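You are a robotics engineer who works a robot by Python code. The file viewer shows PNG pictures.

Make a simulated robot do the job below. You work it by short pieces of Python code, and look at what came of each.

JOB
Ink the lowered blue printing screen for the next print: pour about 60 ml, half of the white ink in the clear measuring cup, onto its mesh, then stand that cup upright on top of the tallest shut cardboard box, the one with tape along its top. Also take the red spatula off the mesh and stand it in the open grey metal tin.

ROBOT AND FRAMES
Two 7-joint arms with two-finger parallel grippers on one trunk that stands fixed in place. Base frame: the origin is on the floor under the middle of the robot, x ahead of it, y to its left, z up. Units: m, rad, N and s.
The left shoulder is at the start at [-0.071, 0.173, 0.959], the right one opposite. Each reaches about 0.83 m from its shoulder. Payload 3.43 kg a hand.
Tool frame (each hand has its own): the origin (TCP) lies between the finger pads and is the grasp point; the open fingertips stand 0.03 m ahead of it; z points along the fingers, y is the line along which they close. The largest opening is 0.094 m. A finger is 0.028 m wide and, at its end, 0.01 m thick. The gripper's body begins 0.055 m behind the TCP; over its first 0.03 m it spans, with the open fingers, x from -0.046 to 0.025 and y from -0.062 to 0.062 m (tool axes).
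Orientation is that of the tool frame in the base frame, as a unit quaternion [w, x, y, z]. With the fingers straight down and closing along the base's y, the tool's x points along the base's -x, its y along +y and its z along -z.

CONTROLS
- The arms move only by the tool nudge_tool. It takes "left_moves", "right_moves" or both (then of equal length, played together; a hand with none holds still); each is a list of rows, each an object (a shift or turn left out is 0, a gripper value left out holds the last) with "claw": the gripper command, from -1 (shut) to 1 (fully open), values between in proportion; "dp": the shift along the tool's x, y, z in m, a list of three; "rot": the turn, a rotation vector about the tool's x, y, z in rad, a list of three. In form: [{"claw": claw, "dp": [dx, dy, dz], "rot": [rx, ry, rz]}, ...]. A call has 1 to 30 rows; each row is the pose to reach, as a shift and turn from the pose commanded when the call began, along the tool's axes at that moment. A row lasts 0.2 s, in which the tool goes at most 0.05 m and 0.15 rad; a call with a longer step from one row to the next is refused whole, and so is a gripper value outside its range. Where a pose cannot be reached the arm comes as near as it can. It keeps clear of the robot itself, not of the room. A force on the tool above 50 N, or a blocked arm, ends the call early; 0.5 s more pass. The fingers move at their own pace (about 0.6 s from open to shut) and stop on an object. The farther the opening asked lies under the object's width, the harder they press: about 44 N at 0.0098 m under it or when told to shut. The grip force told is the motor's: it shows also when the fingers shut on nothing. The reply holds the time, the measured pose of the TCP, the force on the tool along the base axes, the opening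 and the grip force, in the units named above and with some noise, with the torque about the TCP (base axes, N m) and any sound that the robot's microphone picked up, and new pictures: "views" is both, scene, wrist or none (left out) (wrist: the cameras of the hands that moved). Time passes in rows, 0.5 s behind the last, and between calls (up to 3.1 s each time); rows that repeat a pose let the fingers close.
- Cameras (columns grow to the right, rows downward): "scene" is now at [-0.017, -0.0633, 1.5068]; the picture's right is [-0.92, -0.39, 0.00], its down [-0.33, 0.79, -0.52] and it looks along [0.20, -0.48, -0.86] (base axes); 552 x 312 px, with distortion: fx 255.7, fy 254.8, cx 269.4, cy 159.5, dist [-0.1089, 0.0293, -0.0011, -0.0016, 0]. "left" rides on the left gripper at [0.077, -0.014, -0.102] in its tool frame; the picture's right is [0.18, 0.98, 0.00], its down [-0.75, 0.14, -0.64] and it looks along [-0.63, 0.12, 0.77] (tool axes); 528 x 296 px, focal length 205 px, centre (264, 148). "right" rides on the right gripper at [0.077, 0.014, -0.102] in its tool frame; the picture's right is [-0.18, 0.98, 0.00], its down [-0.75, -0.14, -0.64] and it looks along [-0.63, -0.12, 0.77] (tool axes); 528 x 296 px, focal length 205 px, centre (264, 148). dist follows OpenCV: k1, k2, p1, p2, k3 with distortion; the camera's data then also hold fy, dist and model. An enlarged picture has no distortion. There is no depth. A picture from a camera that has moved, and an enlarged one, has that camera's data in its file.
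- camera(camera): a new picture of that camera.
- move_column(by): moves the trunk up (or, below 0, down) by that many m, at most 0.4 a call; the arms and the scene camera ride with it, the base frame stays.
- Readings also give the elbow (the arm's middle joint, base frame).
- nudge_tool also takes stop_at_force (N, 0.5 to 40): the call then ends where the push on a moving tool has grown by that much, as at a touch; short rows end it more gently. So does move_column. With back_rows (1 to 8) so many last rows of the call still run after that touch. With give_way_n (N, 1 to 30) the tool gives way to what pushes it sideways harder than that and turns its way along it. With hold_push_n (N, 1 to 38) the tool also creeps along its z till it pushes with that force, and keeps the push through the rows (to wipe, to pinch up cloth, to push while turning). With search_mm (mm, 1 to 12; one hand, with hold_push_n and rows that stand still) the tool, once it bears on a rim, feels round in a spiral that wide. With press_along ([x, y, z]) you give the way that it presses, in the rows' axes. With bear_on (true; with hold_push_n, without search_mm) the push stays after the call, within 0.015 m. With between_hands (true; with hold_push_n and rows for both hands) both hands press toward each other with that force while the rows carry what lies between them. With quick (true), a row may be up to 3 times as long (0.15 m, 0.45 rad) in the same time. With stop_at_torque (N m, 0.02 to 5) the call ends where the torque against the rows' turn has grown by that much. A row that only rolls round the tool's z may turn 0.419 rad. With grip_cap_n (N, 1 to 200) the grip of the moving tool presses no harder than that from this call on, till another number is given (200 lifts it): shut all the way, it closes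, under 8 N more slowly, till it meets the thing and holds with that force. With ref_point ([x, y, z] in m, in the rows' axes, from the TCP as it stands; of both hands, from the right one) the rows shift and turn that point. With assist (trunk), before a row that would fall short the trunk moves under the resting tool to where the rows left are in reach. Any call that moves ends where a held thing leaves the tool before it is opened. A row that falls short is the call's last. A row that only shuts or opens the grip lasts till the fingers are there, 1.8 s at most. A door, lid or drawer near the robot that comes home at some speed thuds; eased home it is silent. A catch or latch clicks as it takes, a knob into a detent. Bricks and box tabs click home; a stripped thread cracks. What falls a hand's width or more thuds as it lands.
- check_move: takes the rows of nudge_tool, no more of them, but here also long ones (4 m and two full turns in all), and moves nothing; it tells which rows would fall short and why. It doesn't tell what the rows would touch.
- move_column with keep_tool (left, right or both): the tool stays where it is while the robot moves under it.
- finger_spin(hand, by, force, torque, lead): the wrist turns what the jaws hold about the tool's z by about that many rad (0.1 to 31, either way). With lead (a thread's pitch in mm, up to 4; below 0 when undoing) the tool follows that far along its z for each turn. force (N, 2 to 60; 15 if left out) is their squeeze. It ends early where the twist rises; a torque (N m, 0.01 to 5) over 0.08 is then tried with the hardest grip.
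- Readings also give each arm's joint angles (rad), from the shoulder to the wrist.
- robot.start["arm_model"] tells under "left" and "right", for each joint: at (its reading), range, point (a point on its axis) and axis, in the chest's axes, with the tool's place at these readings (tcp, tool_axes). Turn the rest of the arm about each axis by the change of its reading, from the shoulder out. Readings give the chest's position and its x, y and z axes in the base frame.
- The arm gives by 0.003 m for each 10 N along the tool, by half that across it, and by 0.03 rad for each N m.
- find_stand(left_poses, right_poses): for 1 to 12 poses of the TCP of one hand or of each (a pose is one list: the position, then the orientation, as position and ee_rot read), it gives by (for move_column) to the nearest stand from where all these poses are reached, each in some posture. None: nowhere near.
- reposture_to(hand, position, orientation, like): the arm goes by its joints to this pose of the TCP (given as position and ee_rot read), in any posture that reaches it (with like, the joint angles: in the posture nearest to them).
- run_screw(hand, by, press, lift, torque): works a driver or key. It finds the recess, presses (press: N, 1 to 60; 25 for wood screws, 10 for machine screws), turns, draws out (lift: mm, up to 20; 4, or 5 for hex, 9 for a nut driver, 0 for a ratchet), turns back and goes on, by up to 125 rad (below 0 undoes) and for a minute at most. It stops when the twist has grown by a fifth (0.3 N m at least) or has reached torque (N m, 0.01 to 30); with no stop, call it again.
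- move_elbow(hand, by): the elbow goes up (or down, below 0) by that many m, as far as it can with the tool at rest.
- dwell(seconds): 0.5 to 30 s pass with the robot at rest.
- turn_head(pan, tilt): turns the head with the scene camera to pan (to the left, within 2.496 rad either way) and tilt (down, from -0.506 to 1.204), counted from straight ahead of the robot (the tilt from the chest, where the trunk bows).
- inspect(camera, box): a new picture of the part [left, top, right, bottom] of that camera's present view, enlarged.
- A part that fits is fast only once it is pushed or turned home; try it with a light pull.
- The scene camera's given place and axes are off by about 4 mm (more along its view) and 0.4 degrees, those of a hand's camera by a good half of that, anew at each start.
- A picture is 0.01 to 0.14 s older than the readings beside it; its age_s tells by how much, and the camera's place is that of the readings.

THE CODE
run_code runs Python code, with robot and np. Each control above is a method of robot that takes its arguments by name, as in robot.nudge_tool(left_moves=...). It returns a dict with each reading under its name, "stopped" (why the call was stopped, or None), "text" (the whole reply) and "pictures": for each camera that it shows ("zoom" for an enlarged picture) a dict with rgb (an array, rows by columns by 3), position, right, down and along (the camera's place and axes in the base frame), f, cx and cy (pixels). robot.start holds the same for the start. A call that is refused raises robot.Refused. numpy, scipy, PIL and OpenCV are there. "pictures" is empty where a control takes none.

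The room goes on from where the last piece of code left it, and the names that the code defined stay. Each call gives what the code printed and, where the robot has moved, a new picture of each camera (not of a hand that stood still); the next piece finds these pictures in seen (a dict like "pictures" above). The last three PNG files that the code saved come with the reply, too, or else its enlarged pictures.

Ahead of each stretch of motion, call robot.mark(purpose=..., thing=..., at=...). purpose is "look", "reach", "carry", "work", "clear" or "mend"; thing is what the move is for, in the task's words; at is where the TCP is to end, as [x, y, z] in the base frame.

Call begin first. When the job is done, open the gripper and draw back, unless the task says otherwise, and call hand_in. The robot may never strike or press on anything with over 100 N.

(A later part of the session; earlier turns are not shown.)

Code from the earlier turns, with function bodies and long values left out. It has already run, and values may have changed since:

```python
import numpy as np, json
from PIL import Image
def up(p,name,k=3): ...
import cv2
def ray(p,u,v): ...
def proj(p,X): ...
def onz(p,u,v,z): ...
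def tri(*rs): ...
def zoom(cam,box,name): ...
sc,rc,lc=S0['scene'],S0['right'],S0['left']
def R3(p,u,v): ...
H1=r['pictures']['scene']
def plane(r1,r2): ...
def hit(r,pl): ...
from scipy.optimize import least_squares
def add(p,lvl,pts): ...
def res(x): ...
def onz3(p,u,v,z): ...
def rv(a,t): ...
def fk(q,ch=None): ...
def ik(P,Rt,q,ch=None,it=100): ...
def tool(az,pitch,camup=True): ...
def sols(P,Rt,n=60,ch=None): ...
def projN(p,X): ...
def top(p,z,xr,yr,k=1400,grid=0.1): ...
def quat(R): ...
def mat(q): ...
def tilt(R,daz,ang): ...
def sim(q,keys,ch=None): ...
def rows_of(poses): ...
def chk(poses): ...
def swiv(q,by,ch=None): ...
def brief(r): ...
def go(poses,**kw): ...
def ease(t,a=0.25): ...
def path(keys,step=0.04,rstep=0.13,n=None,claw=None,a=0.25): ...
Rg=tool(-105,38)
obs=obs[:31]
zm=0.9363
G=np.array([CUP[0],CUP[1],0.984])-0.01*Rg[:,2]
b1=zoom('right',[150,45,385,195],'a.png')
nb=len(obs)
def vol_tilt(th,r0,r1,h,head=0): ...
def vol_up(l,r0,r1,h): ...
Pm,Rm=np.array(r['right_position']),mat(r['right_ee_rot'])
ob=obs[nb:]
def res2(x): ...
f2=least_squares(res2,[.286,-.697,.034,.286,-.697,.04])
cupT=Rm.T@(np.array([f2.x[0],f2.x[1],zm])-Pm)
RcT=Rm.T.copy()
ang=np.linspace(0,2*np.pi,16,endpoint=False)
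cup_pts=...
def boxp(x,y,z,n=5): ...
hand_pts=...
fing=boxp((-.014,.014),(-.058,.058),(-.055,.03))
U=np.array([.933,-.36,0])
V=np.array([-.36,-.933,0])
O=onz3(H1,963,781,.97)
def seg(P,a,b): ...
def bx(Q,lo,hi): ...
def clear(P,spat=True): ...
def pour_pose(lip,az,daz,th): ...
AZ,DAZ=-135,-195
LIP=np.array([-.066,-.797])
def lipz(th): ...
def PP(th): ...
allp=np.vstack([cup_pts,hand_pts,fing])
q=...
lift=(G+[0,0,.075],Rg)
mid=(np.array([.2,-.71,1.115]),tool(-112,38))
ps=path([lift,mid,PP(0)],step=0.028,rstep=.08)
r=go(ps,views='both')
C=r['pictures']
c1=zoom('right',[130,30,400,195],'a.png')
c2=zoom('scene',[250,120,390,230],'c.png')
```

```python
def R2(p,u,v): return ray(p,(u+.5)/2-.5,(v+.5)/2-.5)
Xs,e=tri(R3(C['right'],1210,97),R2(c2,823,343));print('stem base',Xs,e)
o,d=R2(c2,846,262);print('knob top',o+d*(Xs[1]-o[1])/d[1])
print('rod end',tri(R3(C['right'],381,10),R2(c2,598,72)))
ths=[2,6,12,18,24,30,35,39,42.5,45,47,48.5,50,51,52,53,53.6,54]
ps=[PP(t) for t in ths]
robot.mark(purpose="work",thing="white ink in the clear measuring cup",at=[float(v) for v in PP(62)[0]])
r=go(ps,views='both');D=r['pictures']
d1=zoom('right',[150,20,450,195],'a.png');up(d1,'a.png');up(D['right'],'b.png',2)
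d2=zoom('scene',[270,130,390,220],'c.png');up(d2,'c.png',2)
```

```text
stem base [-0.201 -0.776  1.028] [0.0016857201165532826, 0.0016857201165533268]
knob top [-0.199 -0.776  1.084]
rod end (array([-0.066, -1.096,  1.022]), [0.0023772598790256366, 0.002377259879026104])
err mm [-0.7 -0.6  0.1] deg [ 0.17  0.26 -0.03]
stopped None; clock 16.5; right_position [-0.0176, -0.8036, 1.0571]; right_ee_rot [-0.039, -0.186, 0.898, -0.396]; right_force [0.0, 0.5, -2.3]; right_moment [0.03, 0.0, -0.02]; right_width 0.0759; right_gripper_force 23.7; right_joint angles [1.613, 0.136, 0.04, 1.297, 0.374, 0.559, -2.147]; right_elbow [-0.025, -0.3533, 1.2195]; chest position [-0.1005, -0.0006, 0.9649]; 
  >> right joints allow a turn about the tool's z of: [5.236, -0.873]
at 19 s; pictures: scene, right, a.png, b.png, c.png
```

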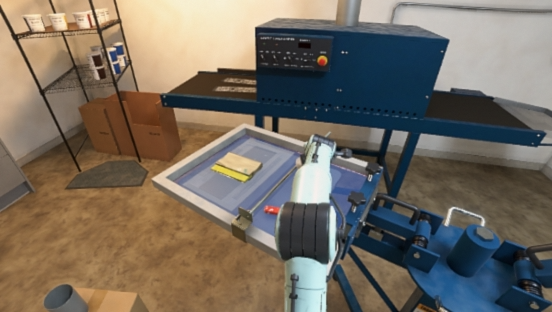

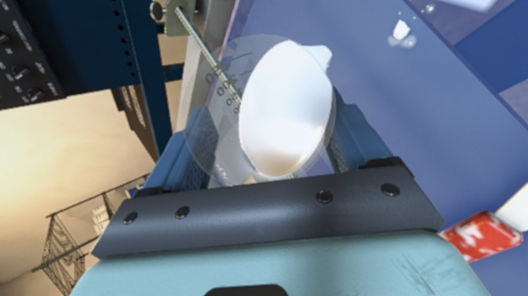

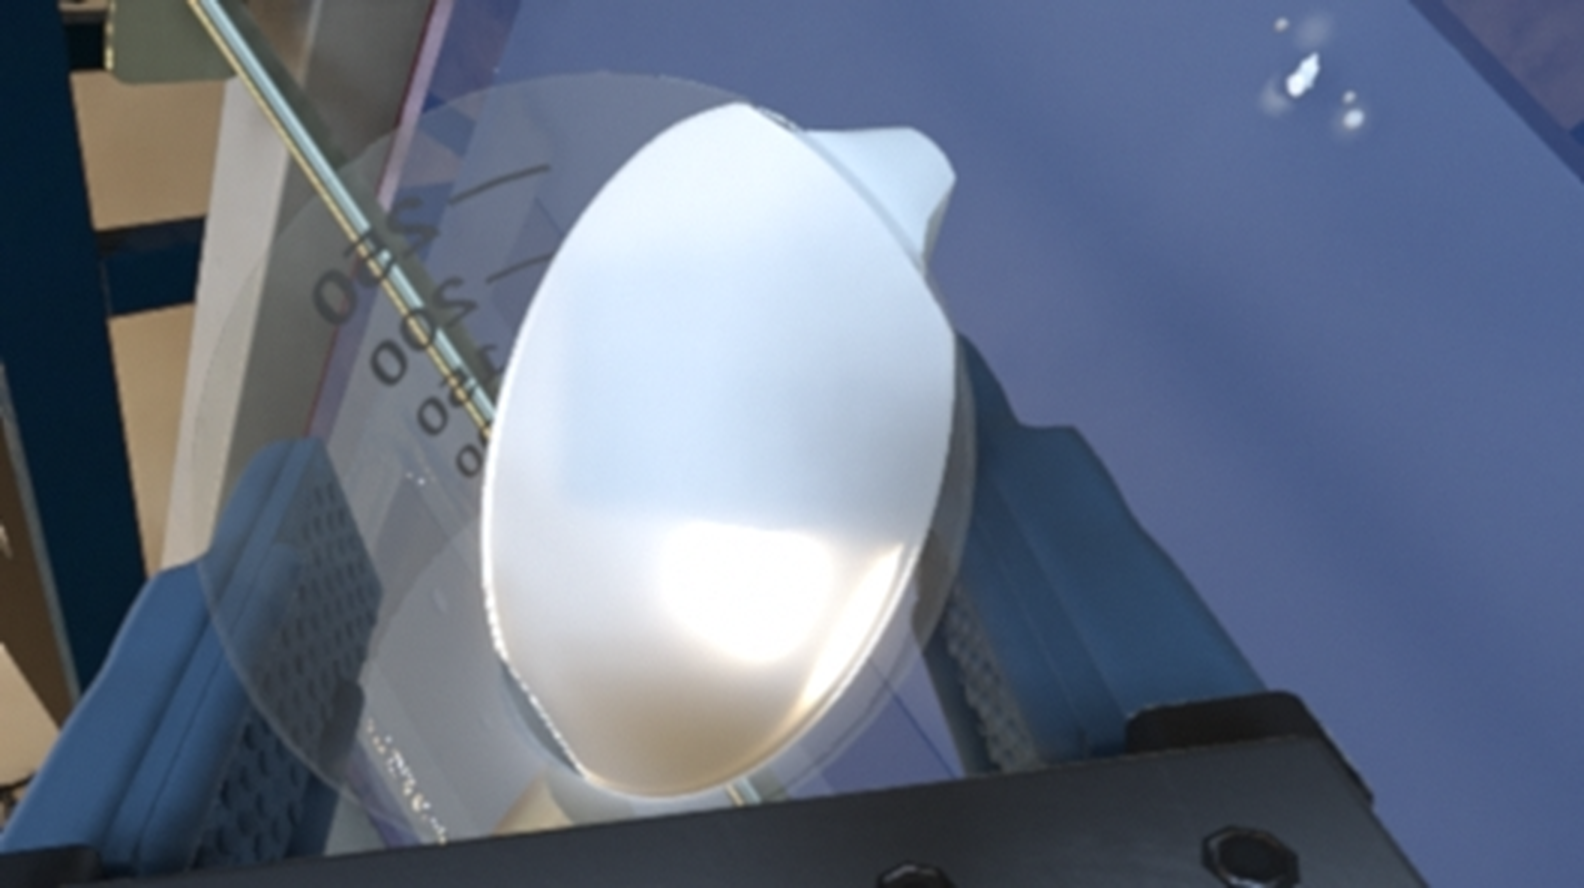

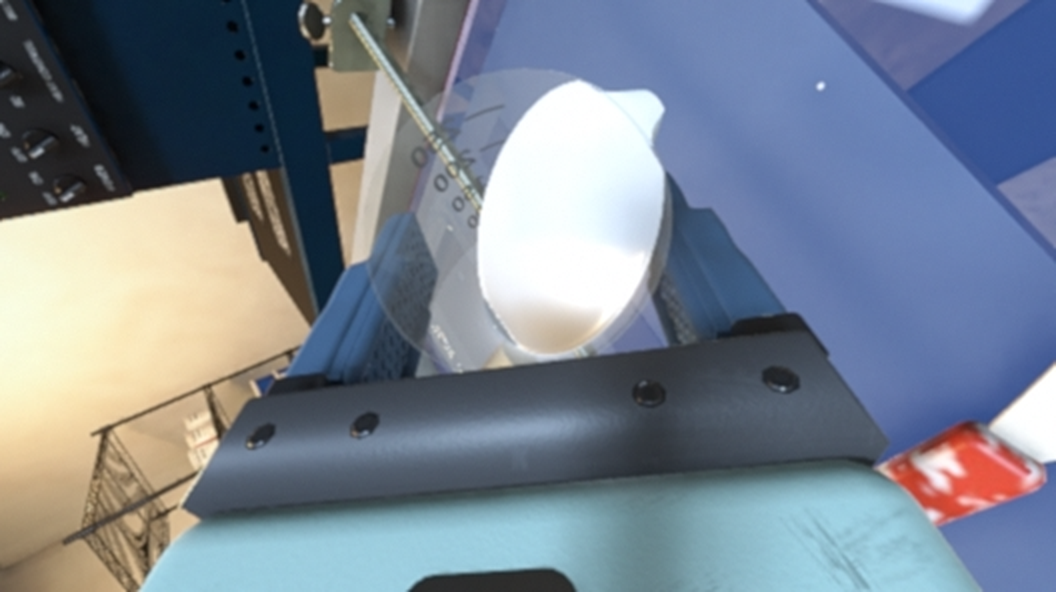

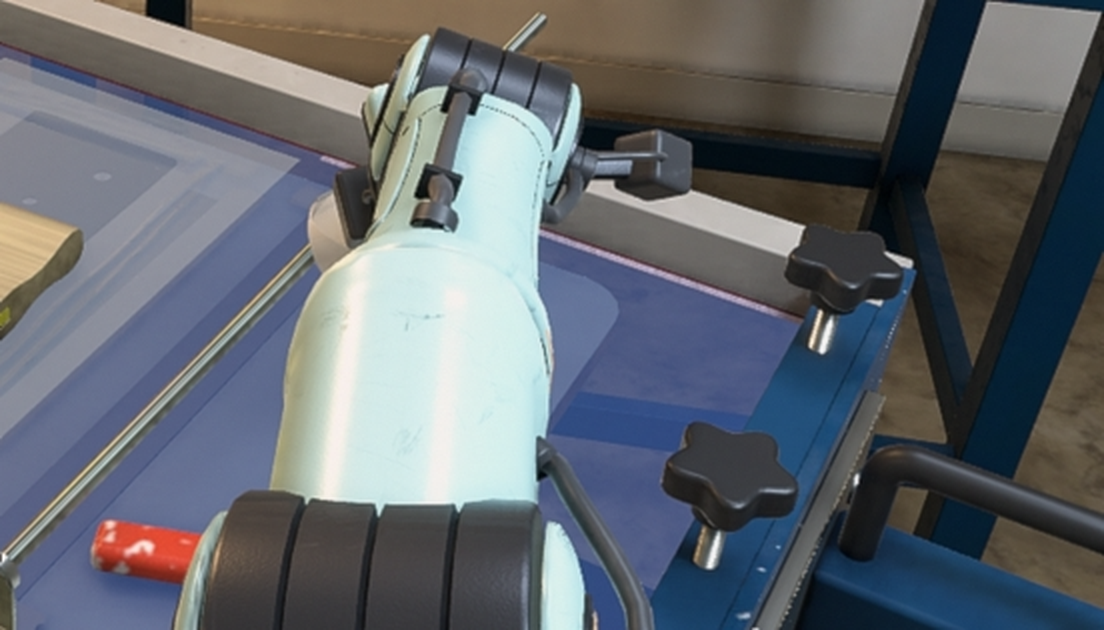

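```python
e1=zoom('right',[150,20,450,195],'a.png');up(e1,'a.png')
# cup model in the hand-camera frame, from the upright picture c1
def camR(p): 
    M=np.c_[p['right'],p['down'],p['along']];u,_,vt=np.linalg.svd(M);return u@vt
def camray(p,u,v,k=3):
    u=(u+.5)/k-.5;v=(v+.5)/k-.5;d=np.array([(u-p['cx'])/p['f'],(v-p['cy'])/p['f'],1]);return d/np.linalg.norm(d)
rimC=[(348,470),(357,365),(385,280),(440,185),(520,110),(620,52),(735,24),(800,20),(900,40),(1000,88),(1090,175),(1150,290),(1173,420),(1160,540),(1115,645),(1040,735),(365,590),(420,700),(490,772)]
inkC=[(561,565),(580,465),(630,388),(720,322),(810,304),(900,323),(985,380),(1035,460),(1055,555),(1035,660),(985,738),(910,790),(720,795),(640,745),(585,670)]
for pts,rad in ((rimC,.0405),(inkC,.0342)):
    rs=[R3(c1,*q) for q in pts]
    ff=least_squares(lambda x:[np.hypot(*((o+d*(x[2]-o[2])/d[2])[:2]-x[:2]))-rad for o,d in rs],[-.03,-.81,1.1]);print(ff.x.round(4).tolist(),np.std(ff.fun))
print(np.array([-0.0241,-0.8024,1.1045])+mat([-0.406,-0.344,0.83,-0.17])@cupT)
```

```text
[-0.029, -0.8086, 1.1318] 0.0008106158395016715
[-0.0282, -0.808, 1.0868] 0.0007883757196140576
[-0.029 -0.809  1.052]
at 23 s; pictures: a.png
```

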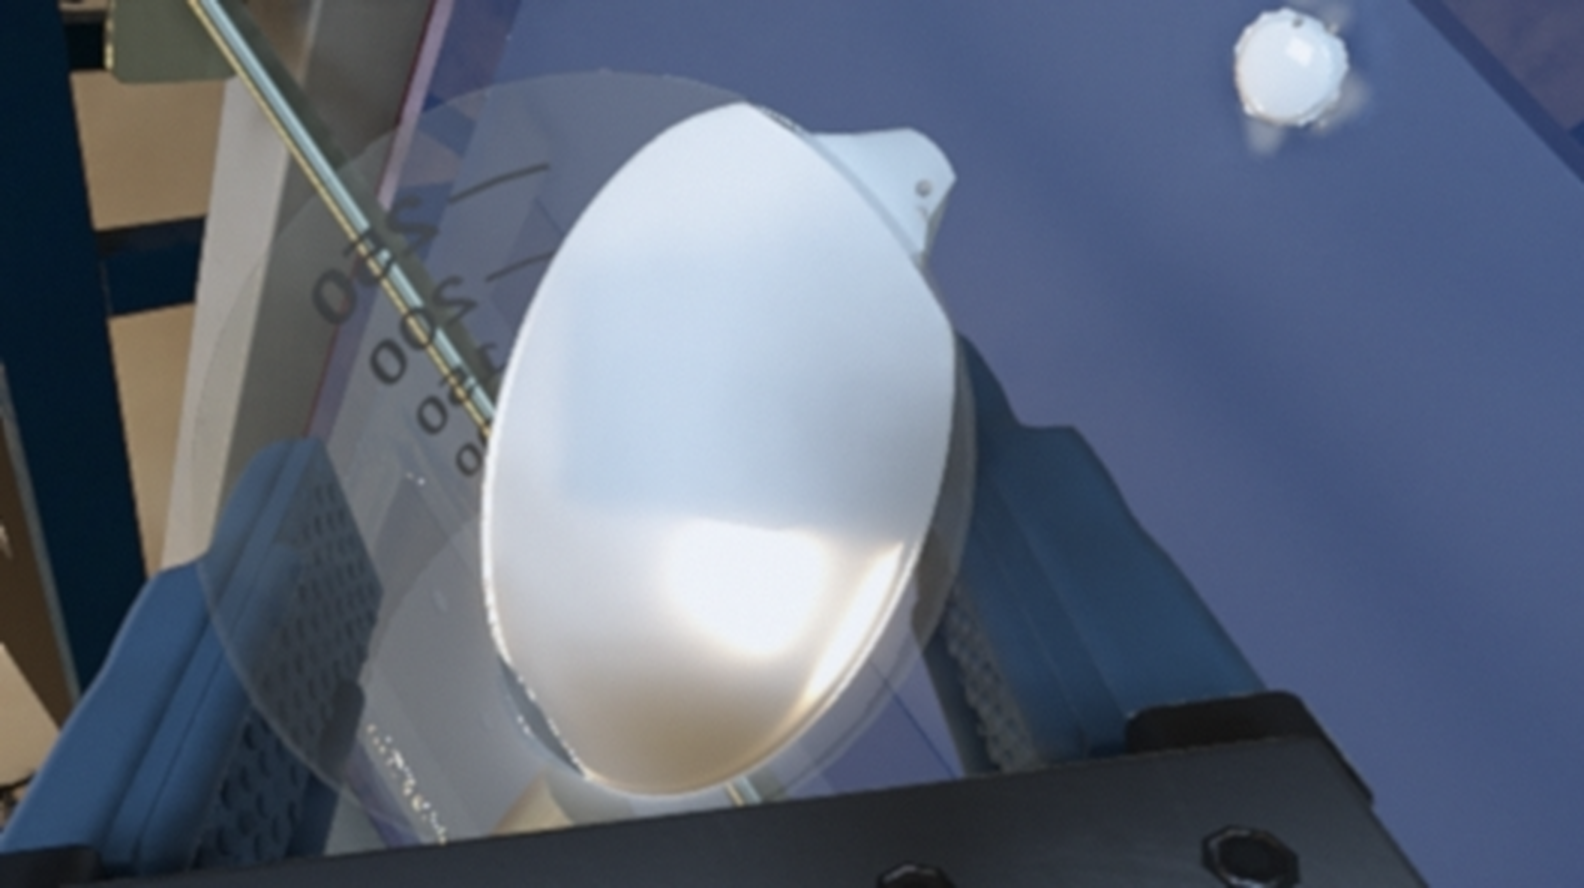

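```python
# cup frame: origin at base centre, axes = base axes of the upright picture c1 turned to the hand's heading
Rc1=camR(c1);a_=np.radians(AZ);Ax=np.array([[np.cos(a_),-np.sin(a_),0],[np.sin(a_),np.cos(a_),0],[0,0,1]])
def fitell(pts,rad):
    rs=[R3(c1,*q) for q in pts]
    def g(x):
        out=[]
        for o,d in rs:
            Q=Ax.T@(o+d*(x[2]-o[2])/d[2]-x[:3]);out.append(np.hypot(Q[0]/(1+x[3]),Q[1]*(1+x[3]))-rad)
        return out
    ff=least_squares(g,[-.03,-.81,1.1,0]);print(ff.x.round(4).tolist(),np.std(ff.fun));return ff.x
xr=fitell(rimC,.0405);xi=fitell(inkC,.0342)
HC=.082;R0_,R1_=.0292,.0403
Ob=np.array([(xr[0]+xi[0])/2,(xr[1]+xi[1])/2,xr[2]-HC]);ELL=(xr[3]+xi[3])/2
camP=Ax.T@(c1['position']-Ob);camM=Ax.T@Rc1   # camera in the cup frame
L0=xi[2]-Ob[2];print('level',L0,vol_up(L0,R0_,R1_,HC))
def cproj(p,Q):
    c=(Q-camP)@camM;return np.c_[p['f']*c[:,0]/c[:,2]+p['cx'],p['f']*c[:,1]/c[:,2]+p['cy']]
PH=np.linspace(0,2*np.pi,180,endpoint=False)
def outline(n,h):
    c,s_=np.cos(PH)*(1+ELL),np.sin(PH)/(1+ELL);k=(R1_-R0_)/HC;m=n[0]*c+n[1]*s_
    z=(h-R0_*m)/(n[2]+k*m);ok=(z>0)&(z<HC);z=np.clip(z,0,HC);rr=R0_+k*z
    return np.c_[rr*c,rr*s_,z],ok
gx,gy,gz=np.meshgrid(np.arange(-.042,.042,.001),np.arange(-.042,.042,.001),np.arange(.0005,HC,.001))
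ins=np.hypot(gx/(1+ELL),gy*(1+ELL))<R0_+(R1_-R0_)*gz/HC;GP=np.c_[gx[ins],gy[ins],gz[ins]]
def volume(n,h): return float(np.clip((h-GP@n)/.001+.5,0,1).sum()*1e-3)
from scipy.ndimage import map_coordinates,gaussian_filter
def gauge(p,name=None):
    n=camM@camR(p).T@np.array([0,0,1.]);g=gaussian_filter(p['rgb'][:,:,:2].mean(2).astype(float),.7);best=[]
    for h in np.arange(.0,.06,.0001):
        Q,ok=outline(n,h)
        if ok.sum()<60:continue
        uv=cproj(p,Q);t=np.roll(uv,-1,0)-np.roll(uv,1,0);nn=np.c_[t[:,1],-t[:,0]];nn/=np.linalg.norm(nn,axis=1)[:,None]+1e-9
        nn*=np.sign(((uv-uv.mean(0))*nn).sum())
        a=uv-1.5*nn;b=uv+1.5*nn
        sc_=(map_coordinates(g,a.T[::-1],order=1)-map_coordinates(g,b.T[::-1],order=1))[ok]
        best.append((np.clip(sc_,-10,60).sum()/180,h))
    sc_,h=max(best);V_=volume(n,h)
    if name:
        im=cv2.resize(p['rgb'],None,fx=3,fy=3,interpolation=cv2.INTER_CUBIC)
        for u,v in cproj(p,outline(n,h)[0]):cv2.circle(im,(int(u*3+1.5),int(v*3+1.5)),2,(255,0,0),-1)
        Image.fromarray(im).save(name)
    return round(V_,1),round(float(np.degrees(np.arccos(n[2]))),1),round(float(h),4),round(float(sc_),1)
print(gauge(c1,'a.png'),gauge(b1),gauge(d1),gauge(e1))
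e2=robot.inspect(camera='right',box=[150,0,480,195])['pictures']['zoom'];print(gauge(e2,'b.png'))
print('puddle',onz3(e1,1291,66,zm),onz3(e1,1235,66,zm),onz3(e1,1347,66,zm))
```

```text
[-0.0283, -0.8079, 1.1324, 0.0343] 0.00017887962231281118
[-0.0281, -0.8079, 1.0869, 0.0327] 0.00026206285002769295
level 0.03650657841432525 115.27132677528546
code22:43: RuntimeWarning: invalid value encountered in arccos
  return round(V_,1),round(float(np.degrees(np.arccos(n[2]))),1),round(float(h),4),round(float(sc_),1)
(116.7, nan, 0.0369, 53.4) (114.9, 0.3, 0.0364, 47.3) (114.6, 54.0, 0.0188, 30.1) (114.6, 54.0, 0.0188, 30.9)
(114.6, 54.0, 0.0188, 32.5)
puddle [-0.072 -0.796  0.936] [-0.07  -0.803  0.936] [-0.075 -0.789  0.936]
at 27 s; pictures: a.png, b.png
```

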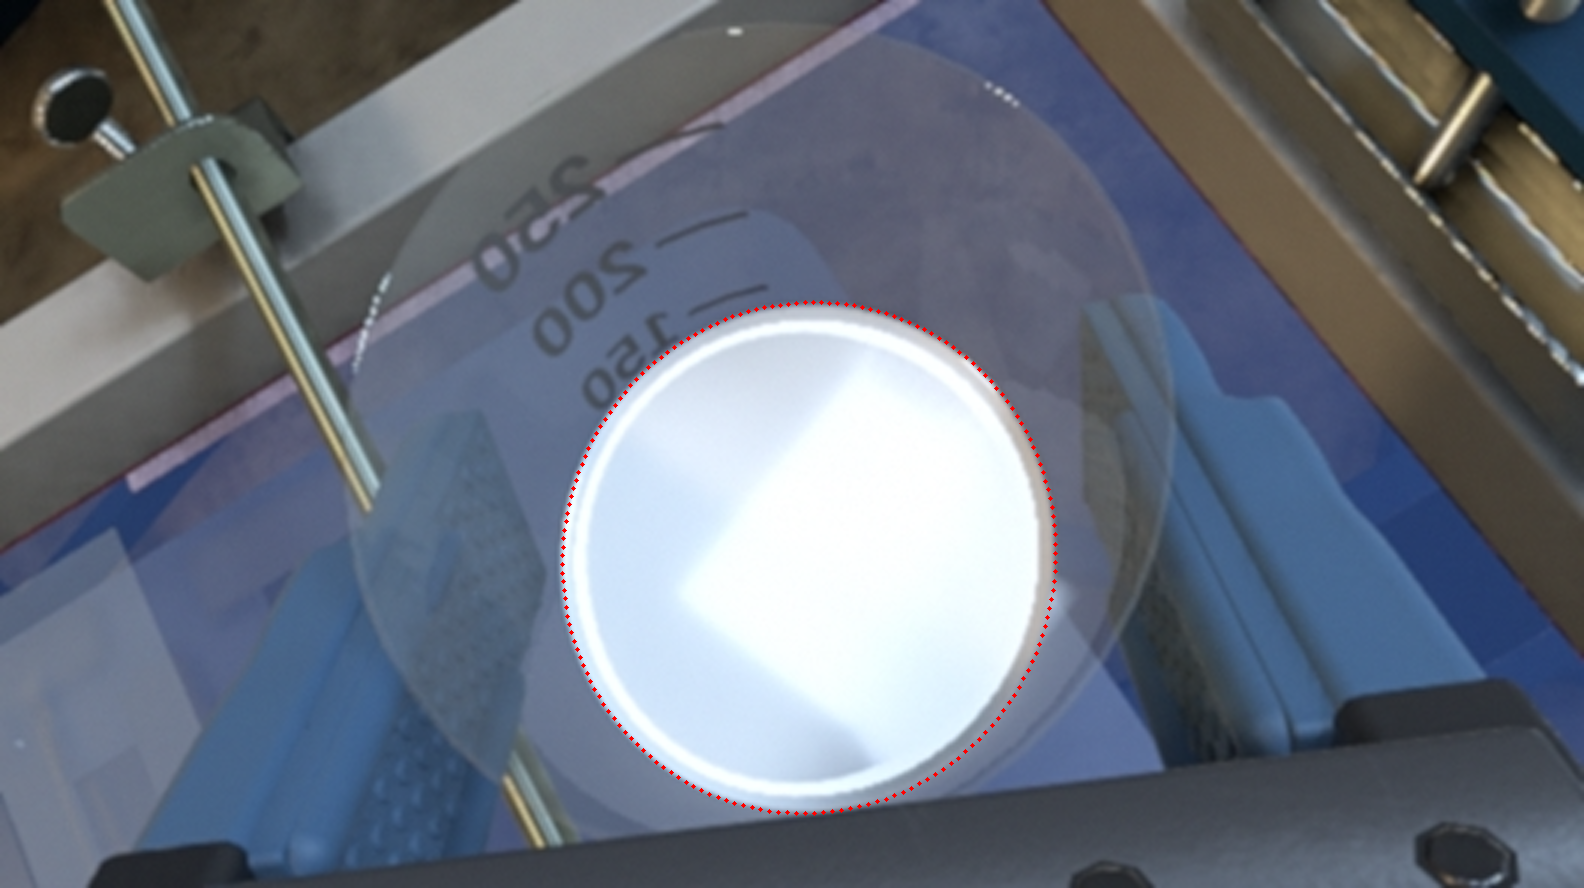

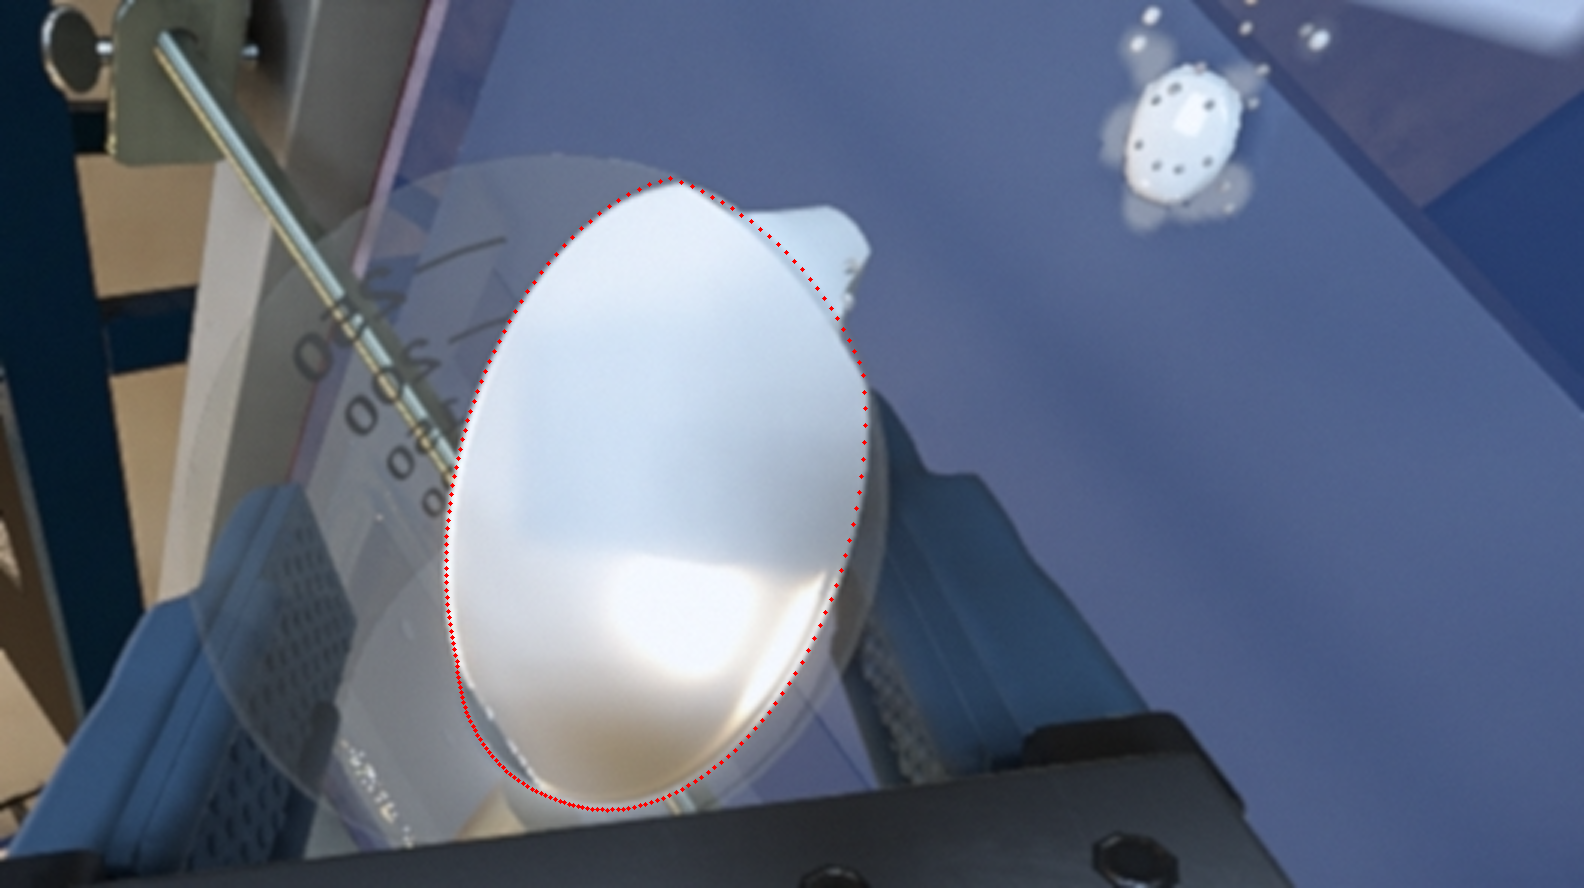

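```python
def lipz(th): return float(np.interp(th,[0,15,30,45,52,54,62,70],[1.135,1.125,1.095,1.055,1.04,1.0389,1.028,1.022]))
for th in (58,62,66,70):
    P,R=PP(th);print(th,{k:round(float(v),3) for k,v in clear(allp@R.T+P).items()})
ps=[PP(t) for t in np.linspace(54,62,21)[1:]]
r=go(ps)
BOX=[150,0,480,195]
def look(name=None):
    rr=robot.inspect(camera='right',box=BOX);p=rr['pictures']['zoom'];return p,gauge(p,name)
g1,v=look('a.png');print(v)
```

```text
58 {'rod': 0.019, 'near': 0.176, 'back': 0.094, 'knob': 0.064, 'clamp': 0.16, 'mesh': 0.054, 'spat': 0.093}
62 {'rod': 0.019, 'near': 0.173, 'back': 0.089, 'knob': 0.058, 'clamp': 0.161, 'mesh': 0.052, 'spat': 0.091}
66 {'rod': 0.019, 'near': 0.173, 'back': 0.084, 'knob': 0.053, 'clamp': 0.162, 'mesh': 0.052, 'spat': 0.091}
70 {'rod': 0.021, 'near': 0.172, 'back': 0.074, 'knob': 0.044, 'clamp': 0.163, 'mesh': 0.052, 'spat': 0.09}
err mm [ 0.3 -0.9 -0.7] deg [-0.09  0.03  0.07]
stopped None; clock 34.7; right_position [-0.0195, -0.8031, 1.052]; right_ee_rot [0.02, -0.158, 0.89, -0.426]; right_force [0.5, 1.6, -0.9]; right_moment [0.01, 0.02, 0.05]; right_width 0.0758; right_gripper_force 22.1; right_joint angles [1.709, 0.126, 0.094, 1.372, 0.695, 0.508, -2.365]; right_elbow [-0.0322, -0.3527, 1.2281]; chest position [-0.1006, -0.0007, 0.9649]; 
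  >> right joints allow a turn about the tool's z of: [5.411, -0.698]
(86.5, 62.0, 0.0086, 20.4)
at 36 s; pictures: scene, right, a.png
```

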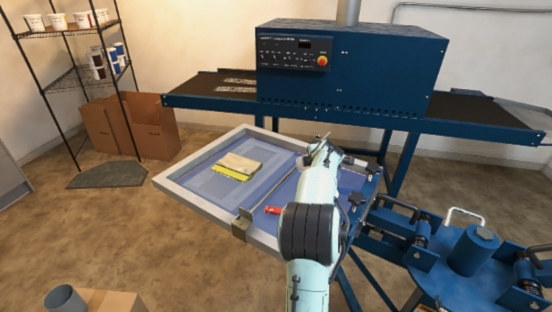

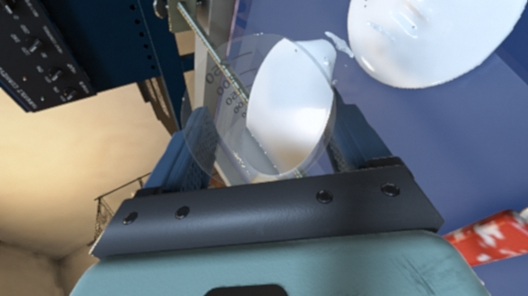

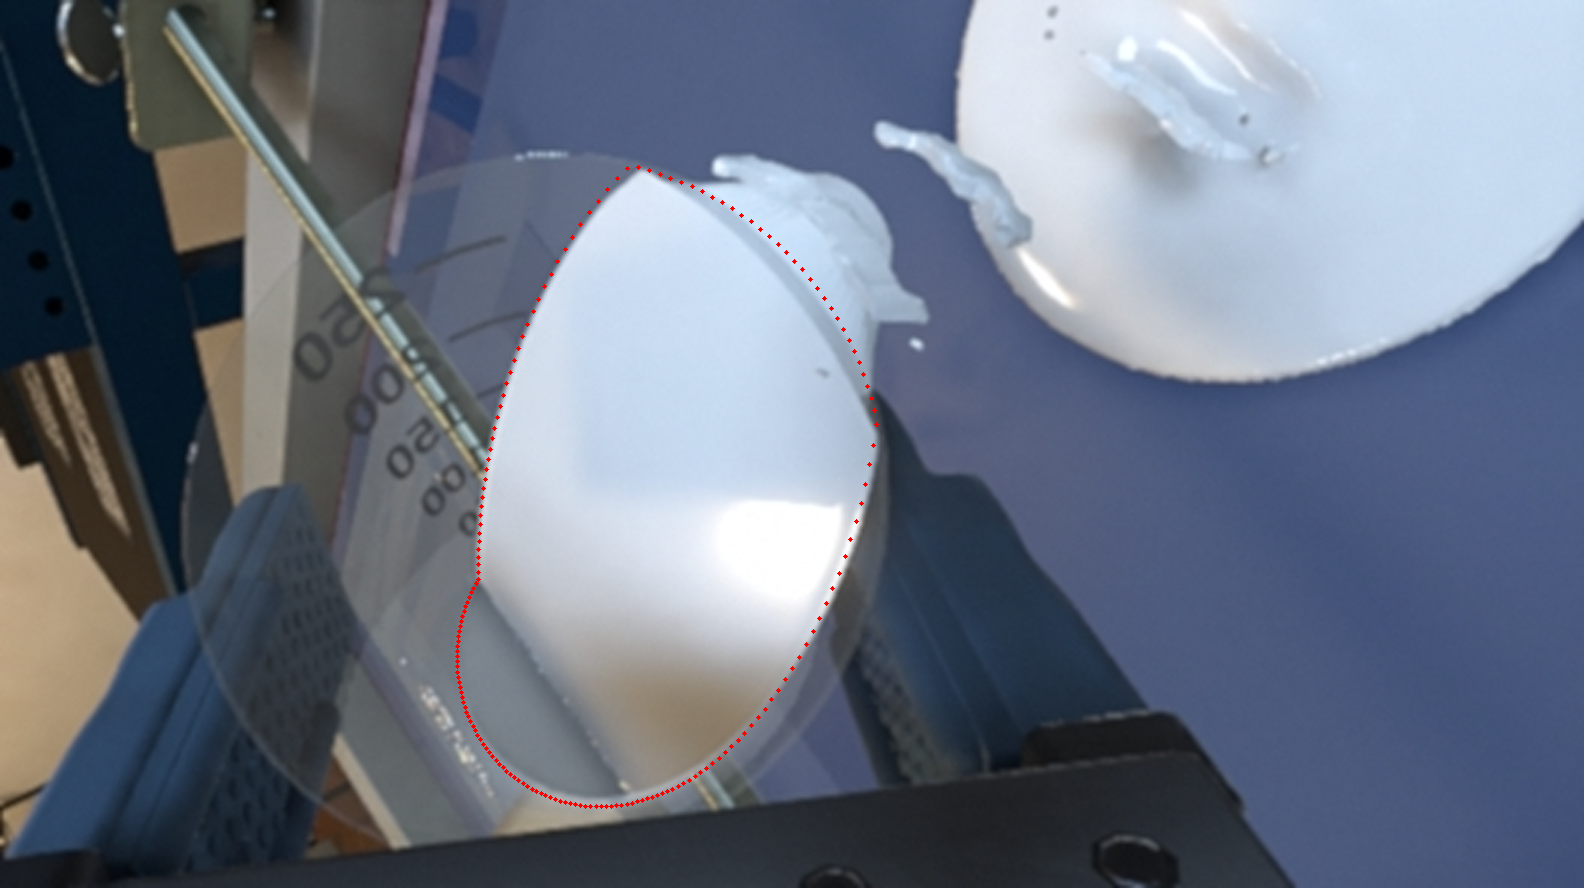

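```python
import time
g2,v=look();print(v)
ps=[PP(t) for t in np.linspace(62,66.3,13)[1:]]
r=go(ps)
for i in range(14):
    g3,v=look();print(v)
    if v[0]<=59.5:break
    time.sleep(0.2)
if v[0]<=61.5:
    ps=[PP(t) for t in (63,59,55,51,47,43,38,33,27,21,15,9,4,1,0)]
    robot.mark(purpose="work",thing="clear measuring cup",at=[float(x) for x in PP(0)[0]])
    r=go(ps,views='both');E=r['pictures']
    g4,v=look('b.png');print(v)
    g5=zoom('scene',[270,130,390,230],'c.png');up(g5,'c.png',2)
gauge(g3,'a.png')
```

```text
(74.4, 62.0, 0.0064, 21.5)
err mm [-1.6  0.4 -0.7] deg [-0.18  0.11  0.05]
stopped None; clock 43.4; right_position [-0.0233, -0.8013, 1.0522]; right_ee_rot [0.05, -0.143, 0.885, -0.441]; right_force [-0.3, 0.5, -0.8]; right_moment [0.04, -0.01, -0.01]; right_width 0.0757; right_gripper_force 22.4; right_joint angles [1.763, 0.122, 0.119, 1.407, 0.883, 0.508, -2.499]; right_elbow [-0.0382, -0.3518, 1.226]; chest position [-0.1006, -0.0006, 0.9649]; 
  >> right joints allow a turn about the tool's z of: [5.585, -0.524]
(63.7, 66.3, 0.0013, 14.0)
(60.6, 66.3, 0.0007, 14.2)
(59.6, 66.3, 0.0005, 14.0)
(58.6, 66.3, 0.0003, 14.3)
err mm [-1.   0.3 -1.1] deg [-0.3   0.01  0.01]
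stopped None; clock 50.2; right_position [-0.0233, -0.8013, 1.1049]; right_ee_rot [-0.406, -0.343, 0.83, -0.17]; right_force [-1.0, 0.3, -1.0]; right_moment [0.01, 0.0, 0.02]; right_width 0.0757; right_gripper_force 21.9; right_joint angles [1.239, 0.354, -0.072, 0.759, -0.719, 1.215, -1.967]; right_elbow [0.0124, -0.4025, 1.1712]; chest position [-0.1006, -0.0006, 0.9646]; 
  >> right joints allow a turn about the tool's z of: [5.061, -1.047]
(57.7, 0.3, 0.0197, 19.2)
at 50 s; pictures: scene, right, b.png, c.png, a.png
```

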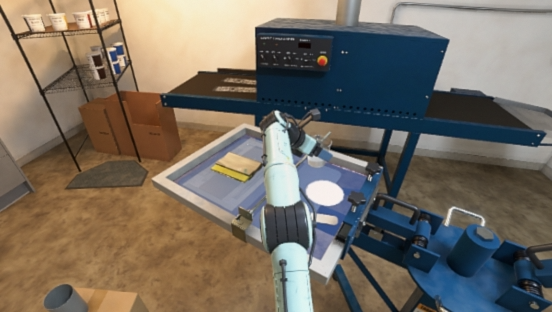

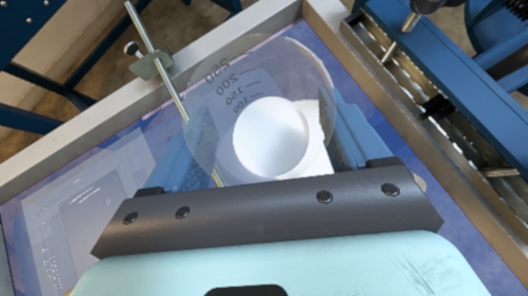

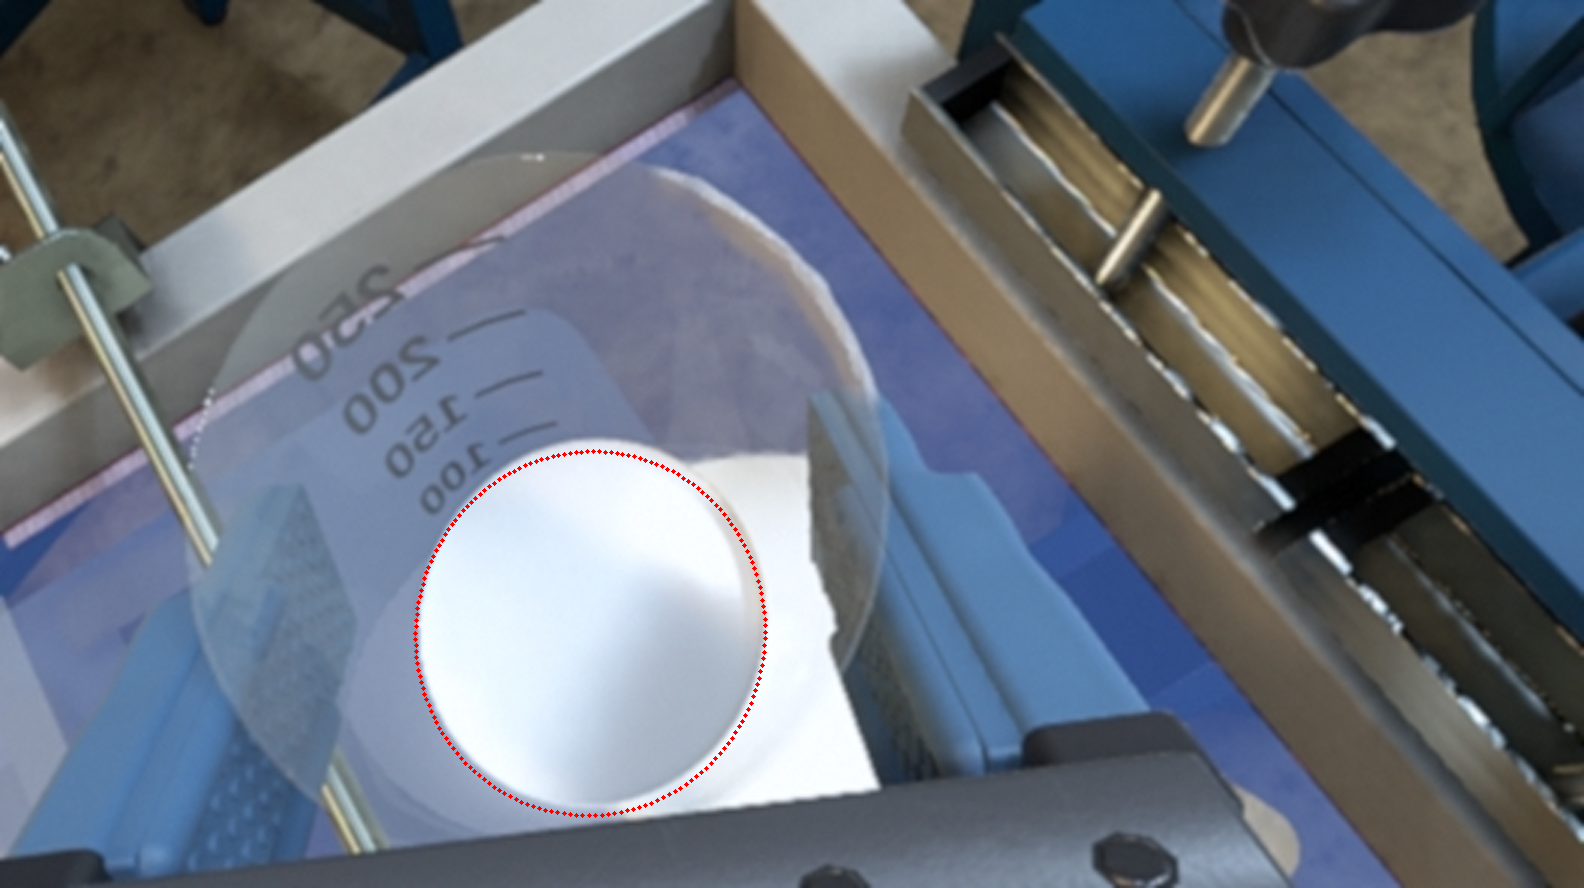

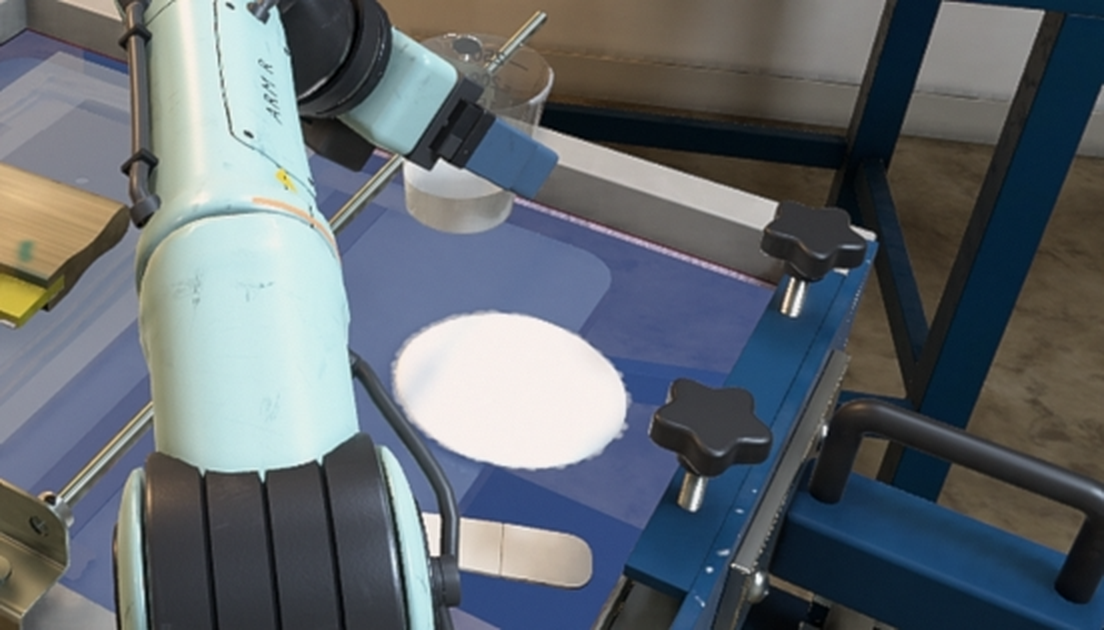

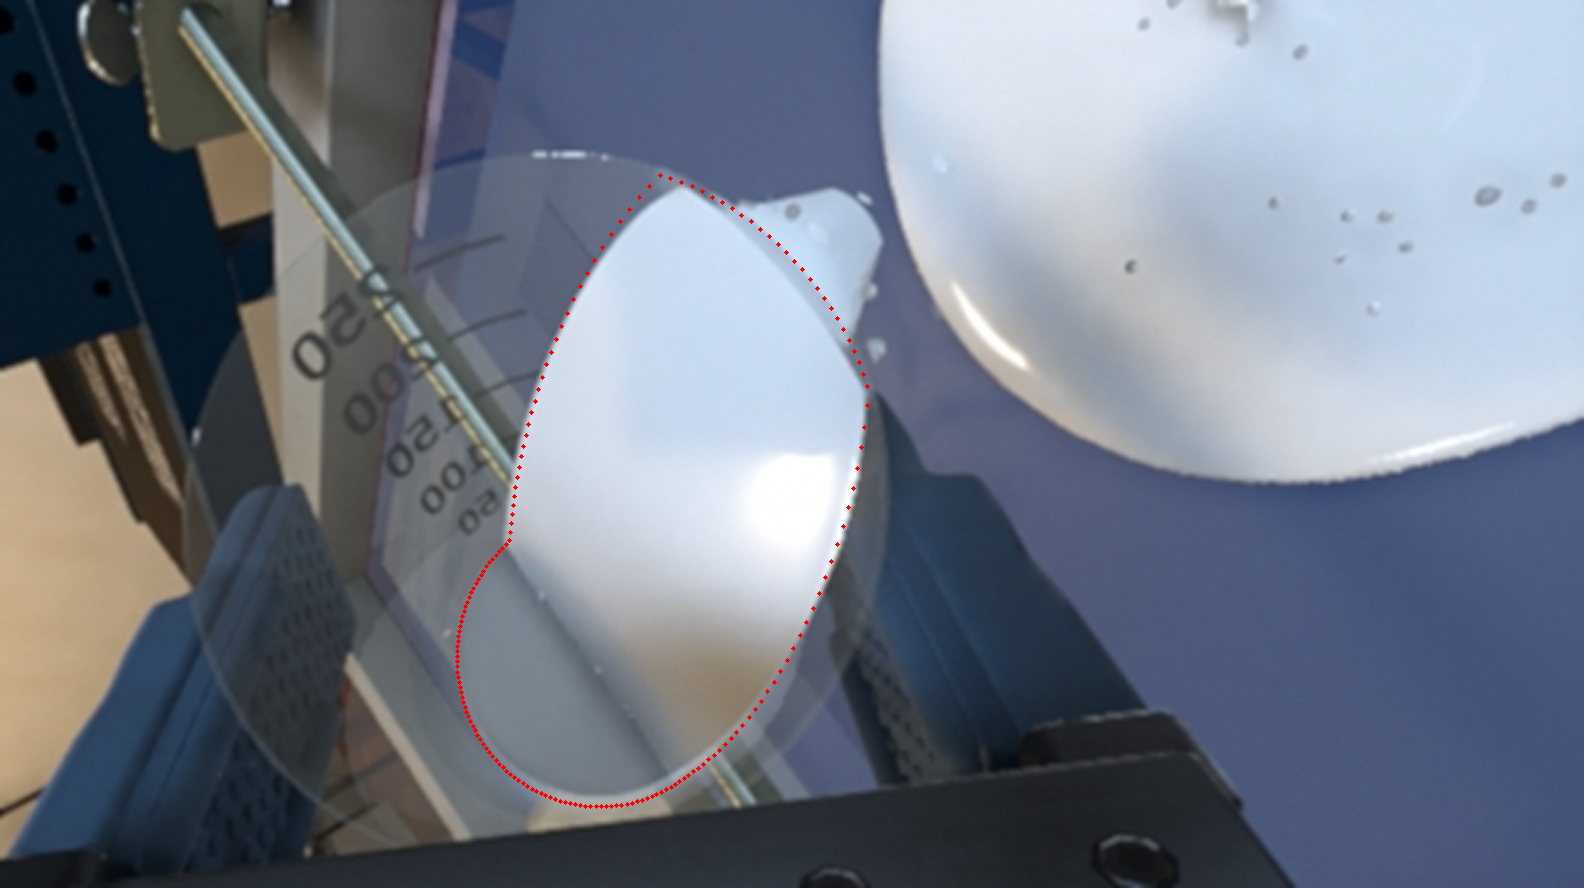

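```python
g6=zoom('right',[200,70,340,190],'a.png');print(gauge(g6,'a.png'))
g7=zoom('scene',[296,130,342,172],'b.png');up(g7,'b.png')
im=Image.fromarray(c2['rgb']).crop((215,35,325,145)).resize((880,880),Image.LANCZOS);im.save('c.png')
print(g7['f'],c2['f'])
```

```text
(51.1, 0.3, 0.0176, 12.4)
1888.2 705.4
at 50 s; pictures: a.png, b.png, c.png
```

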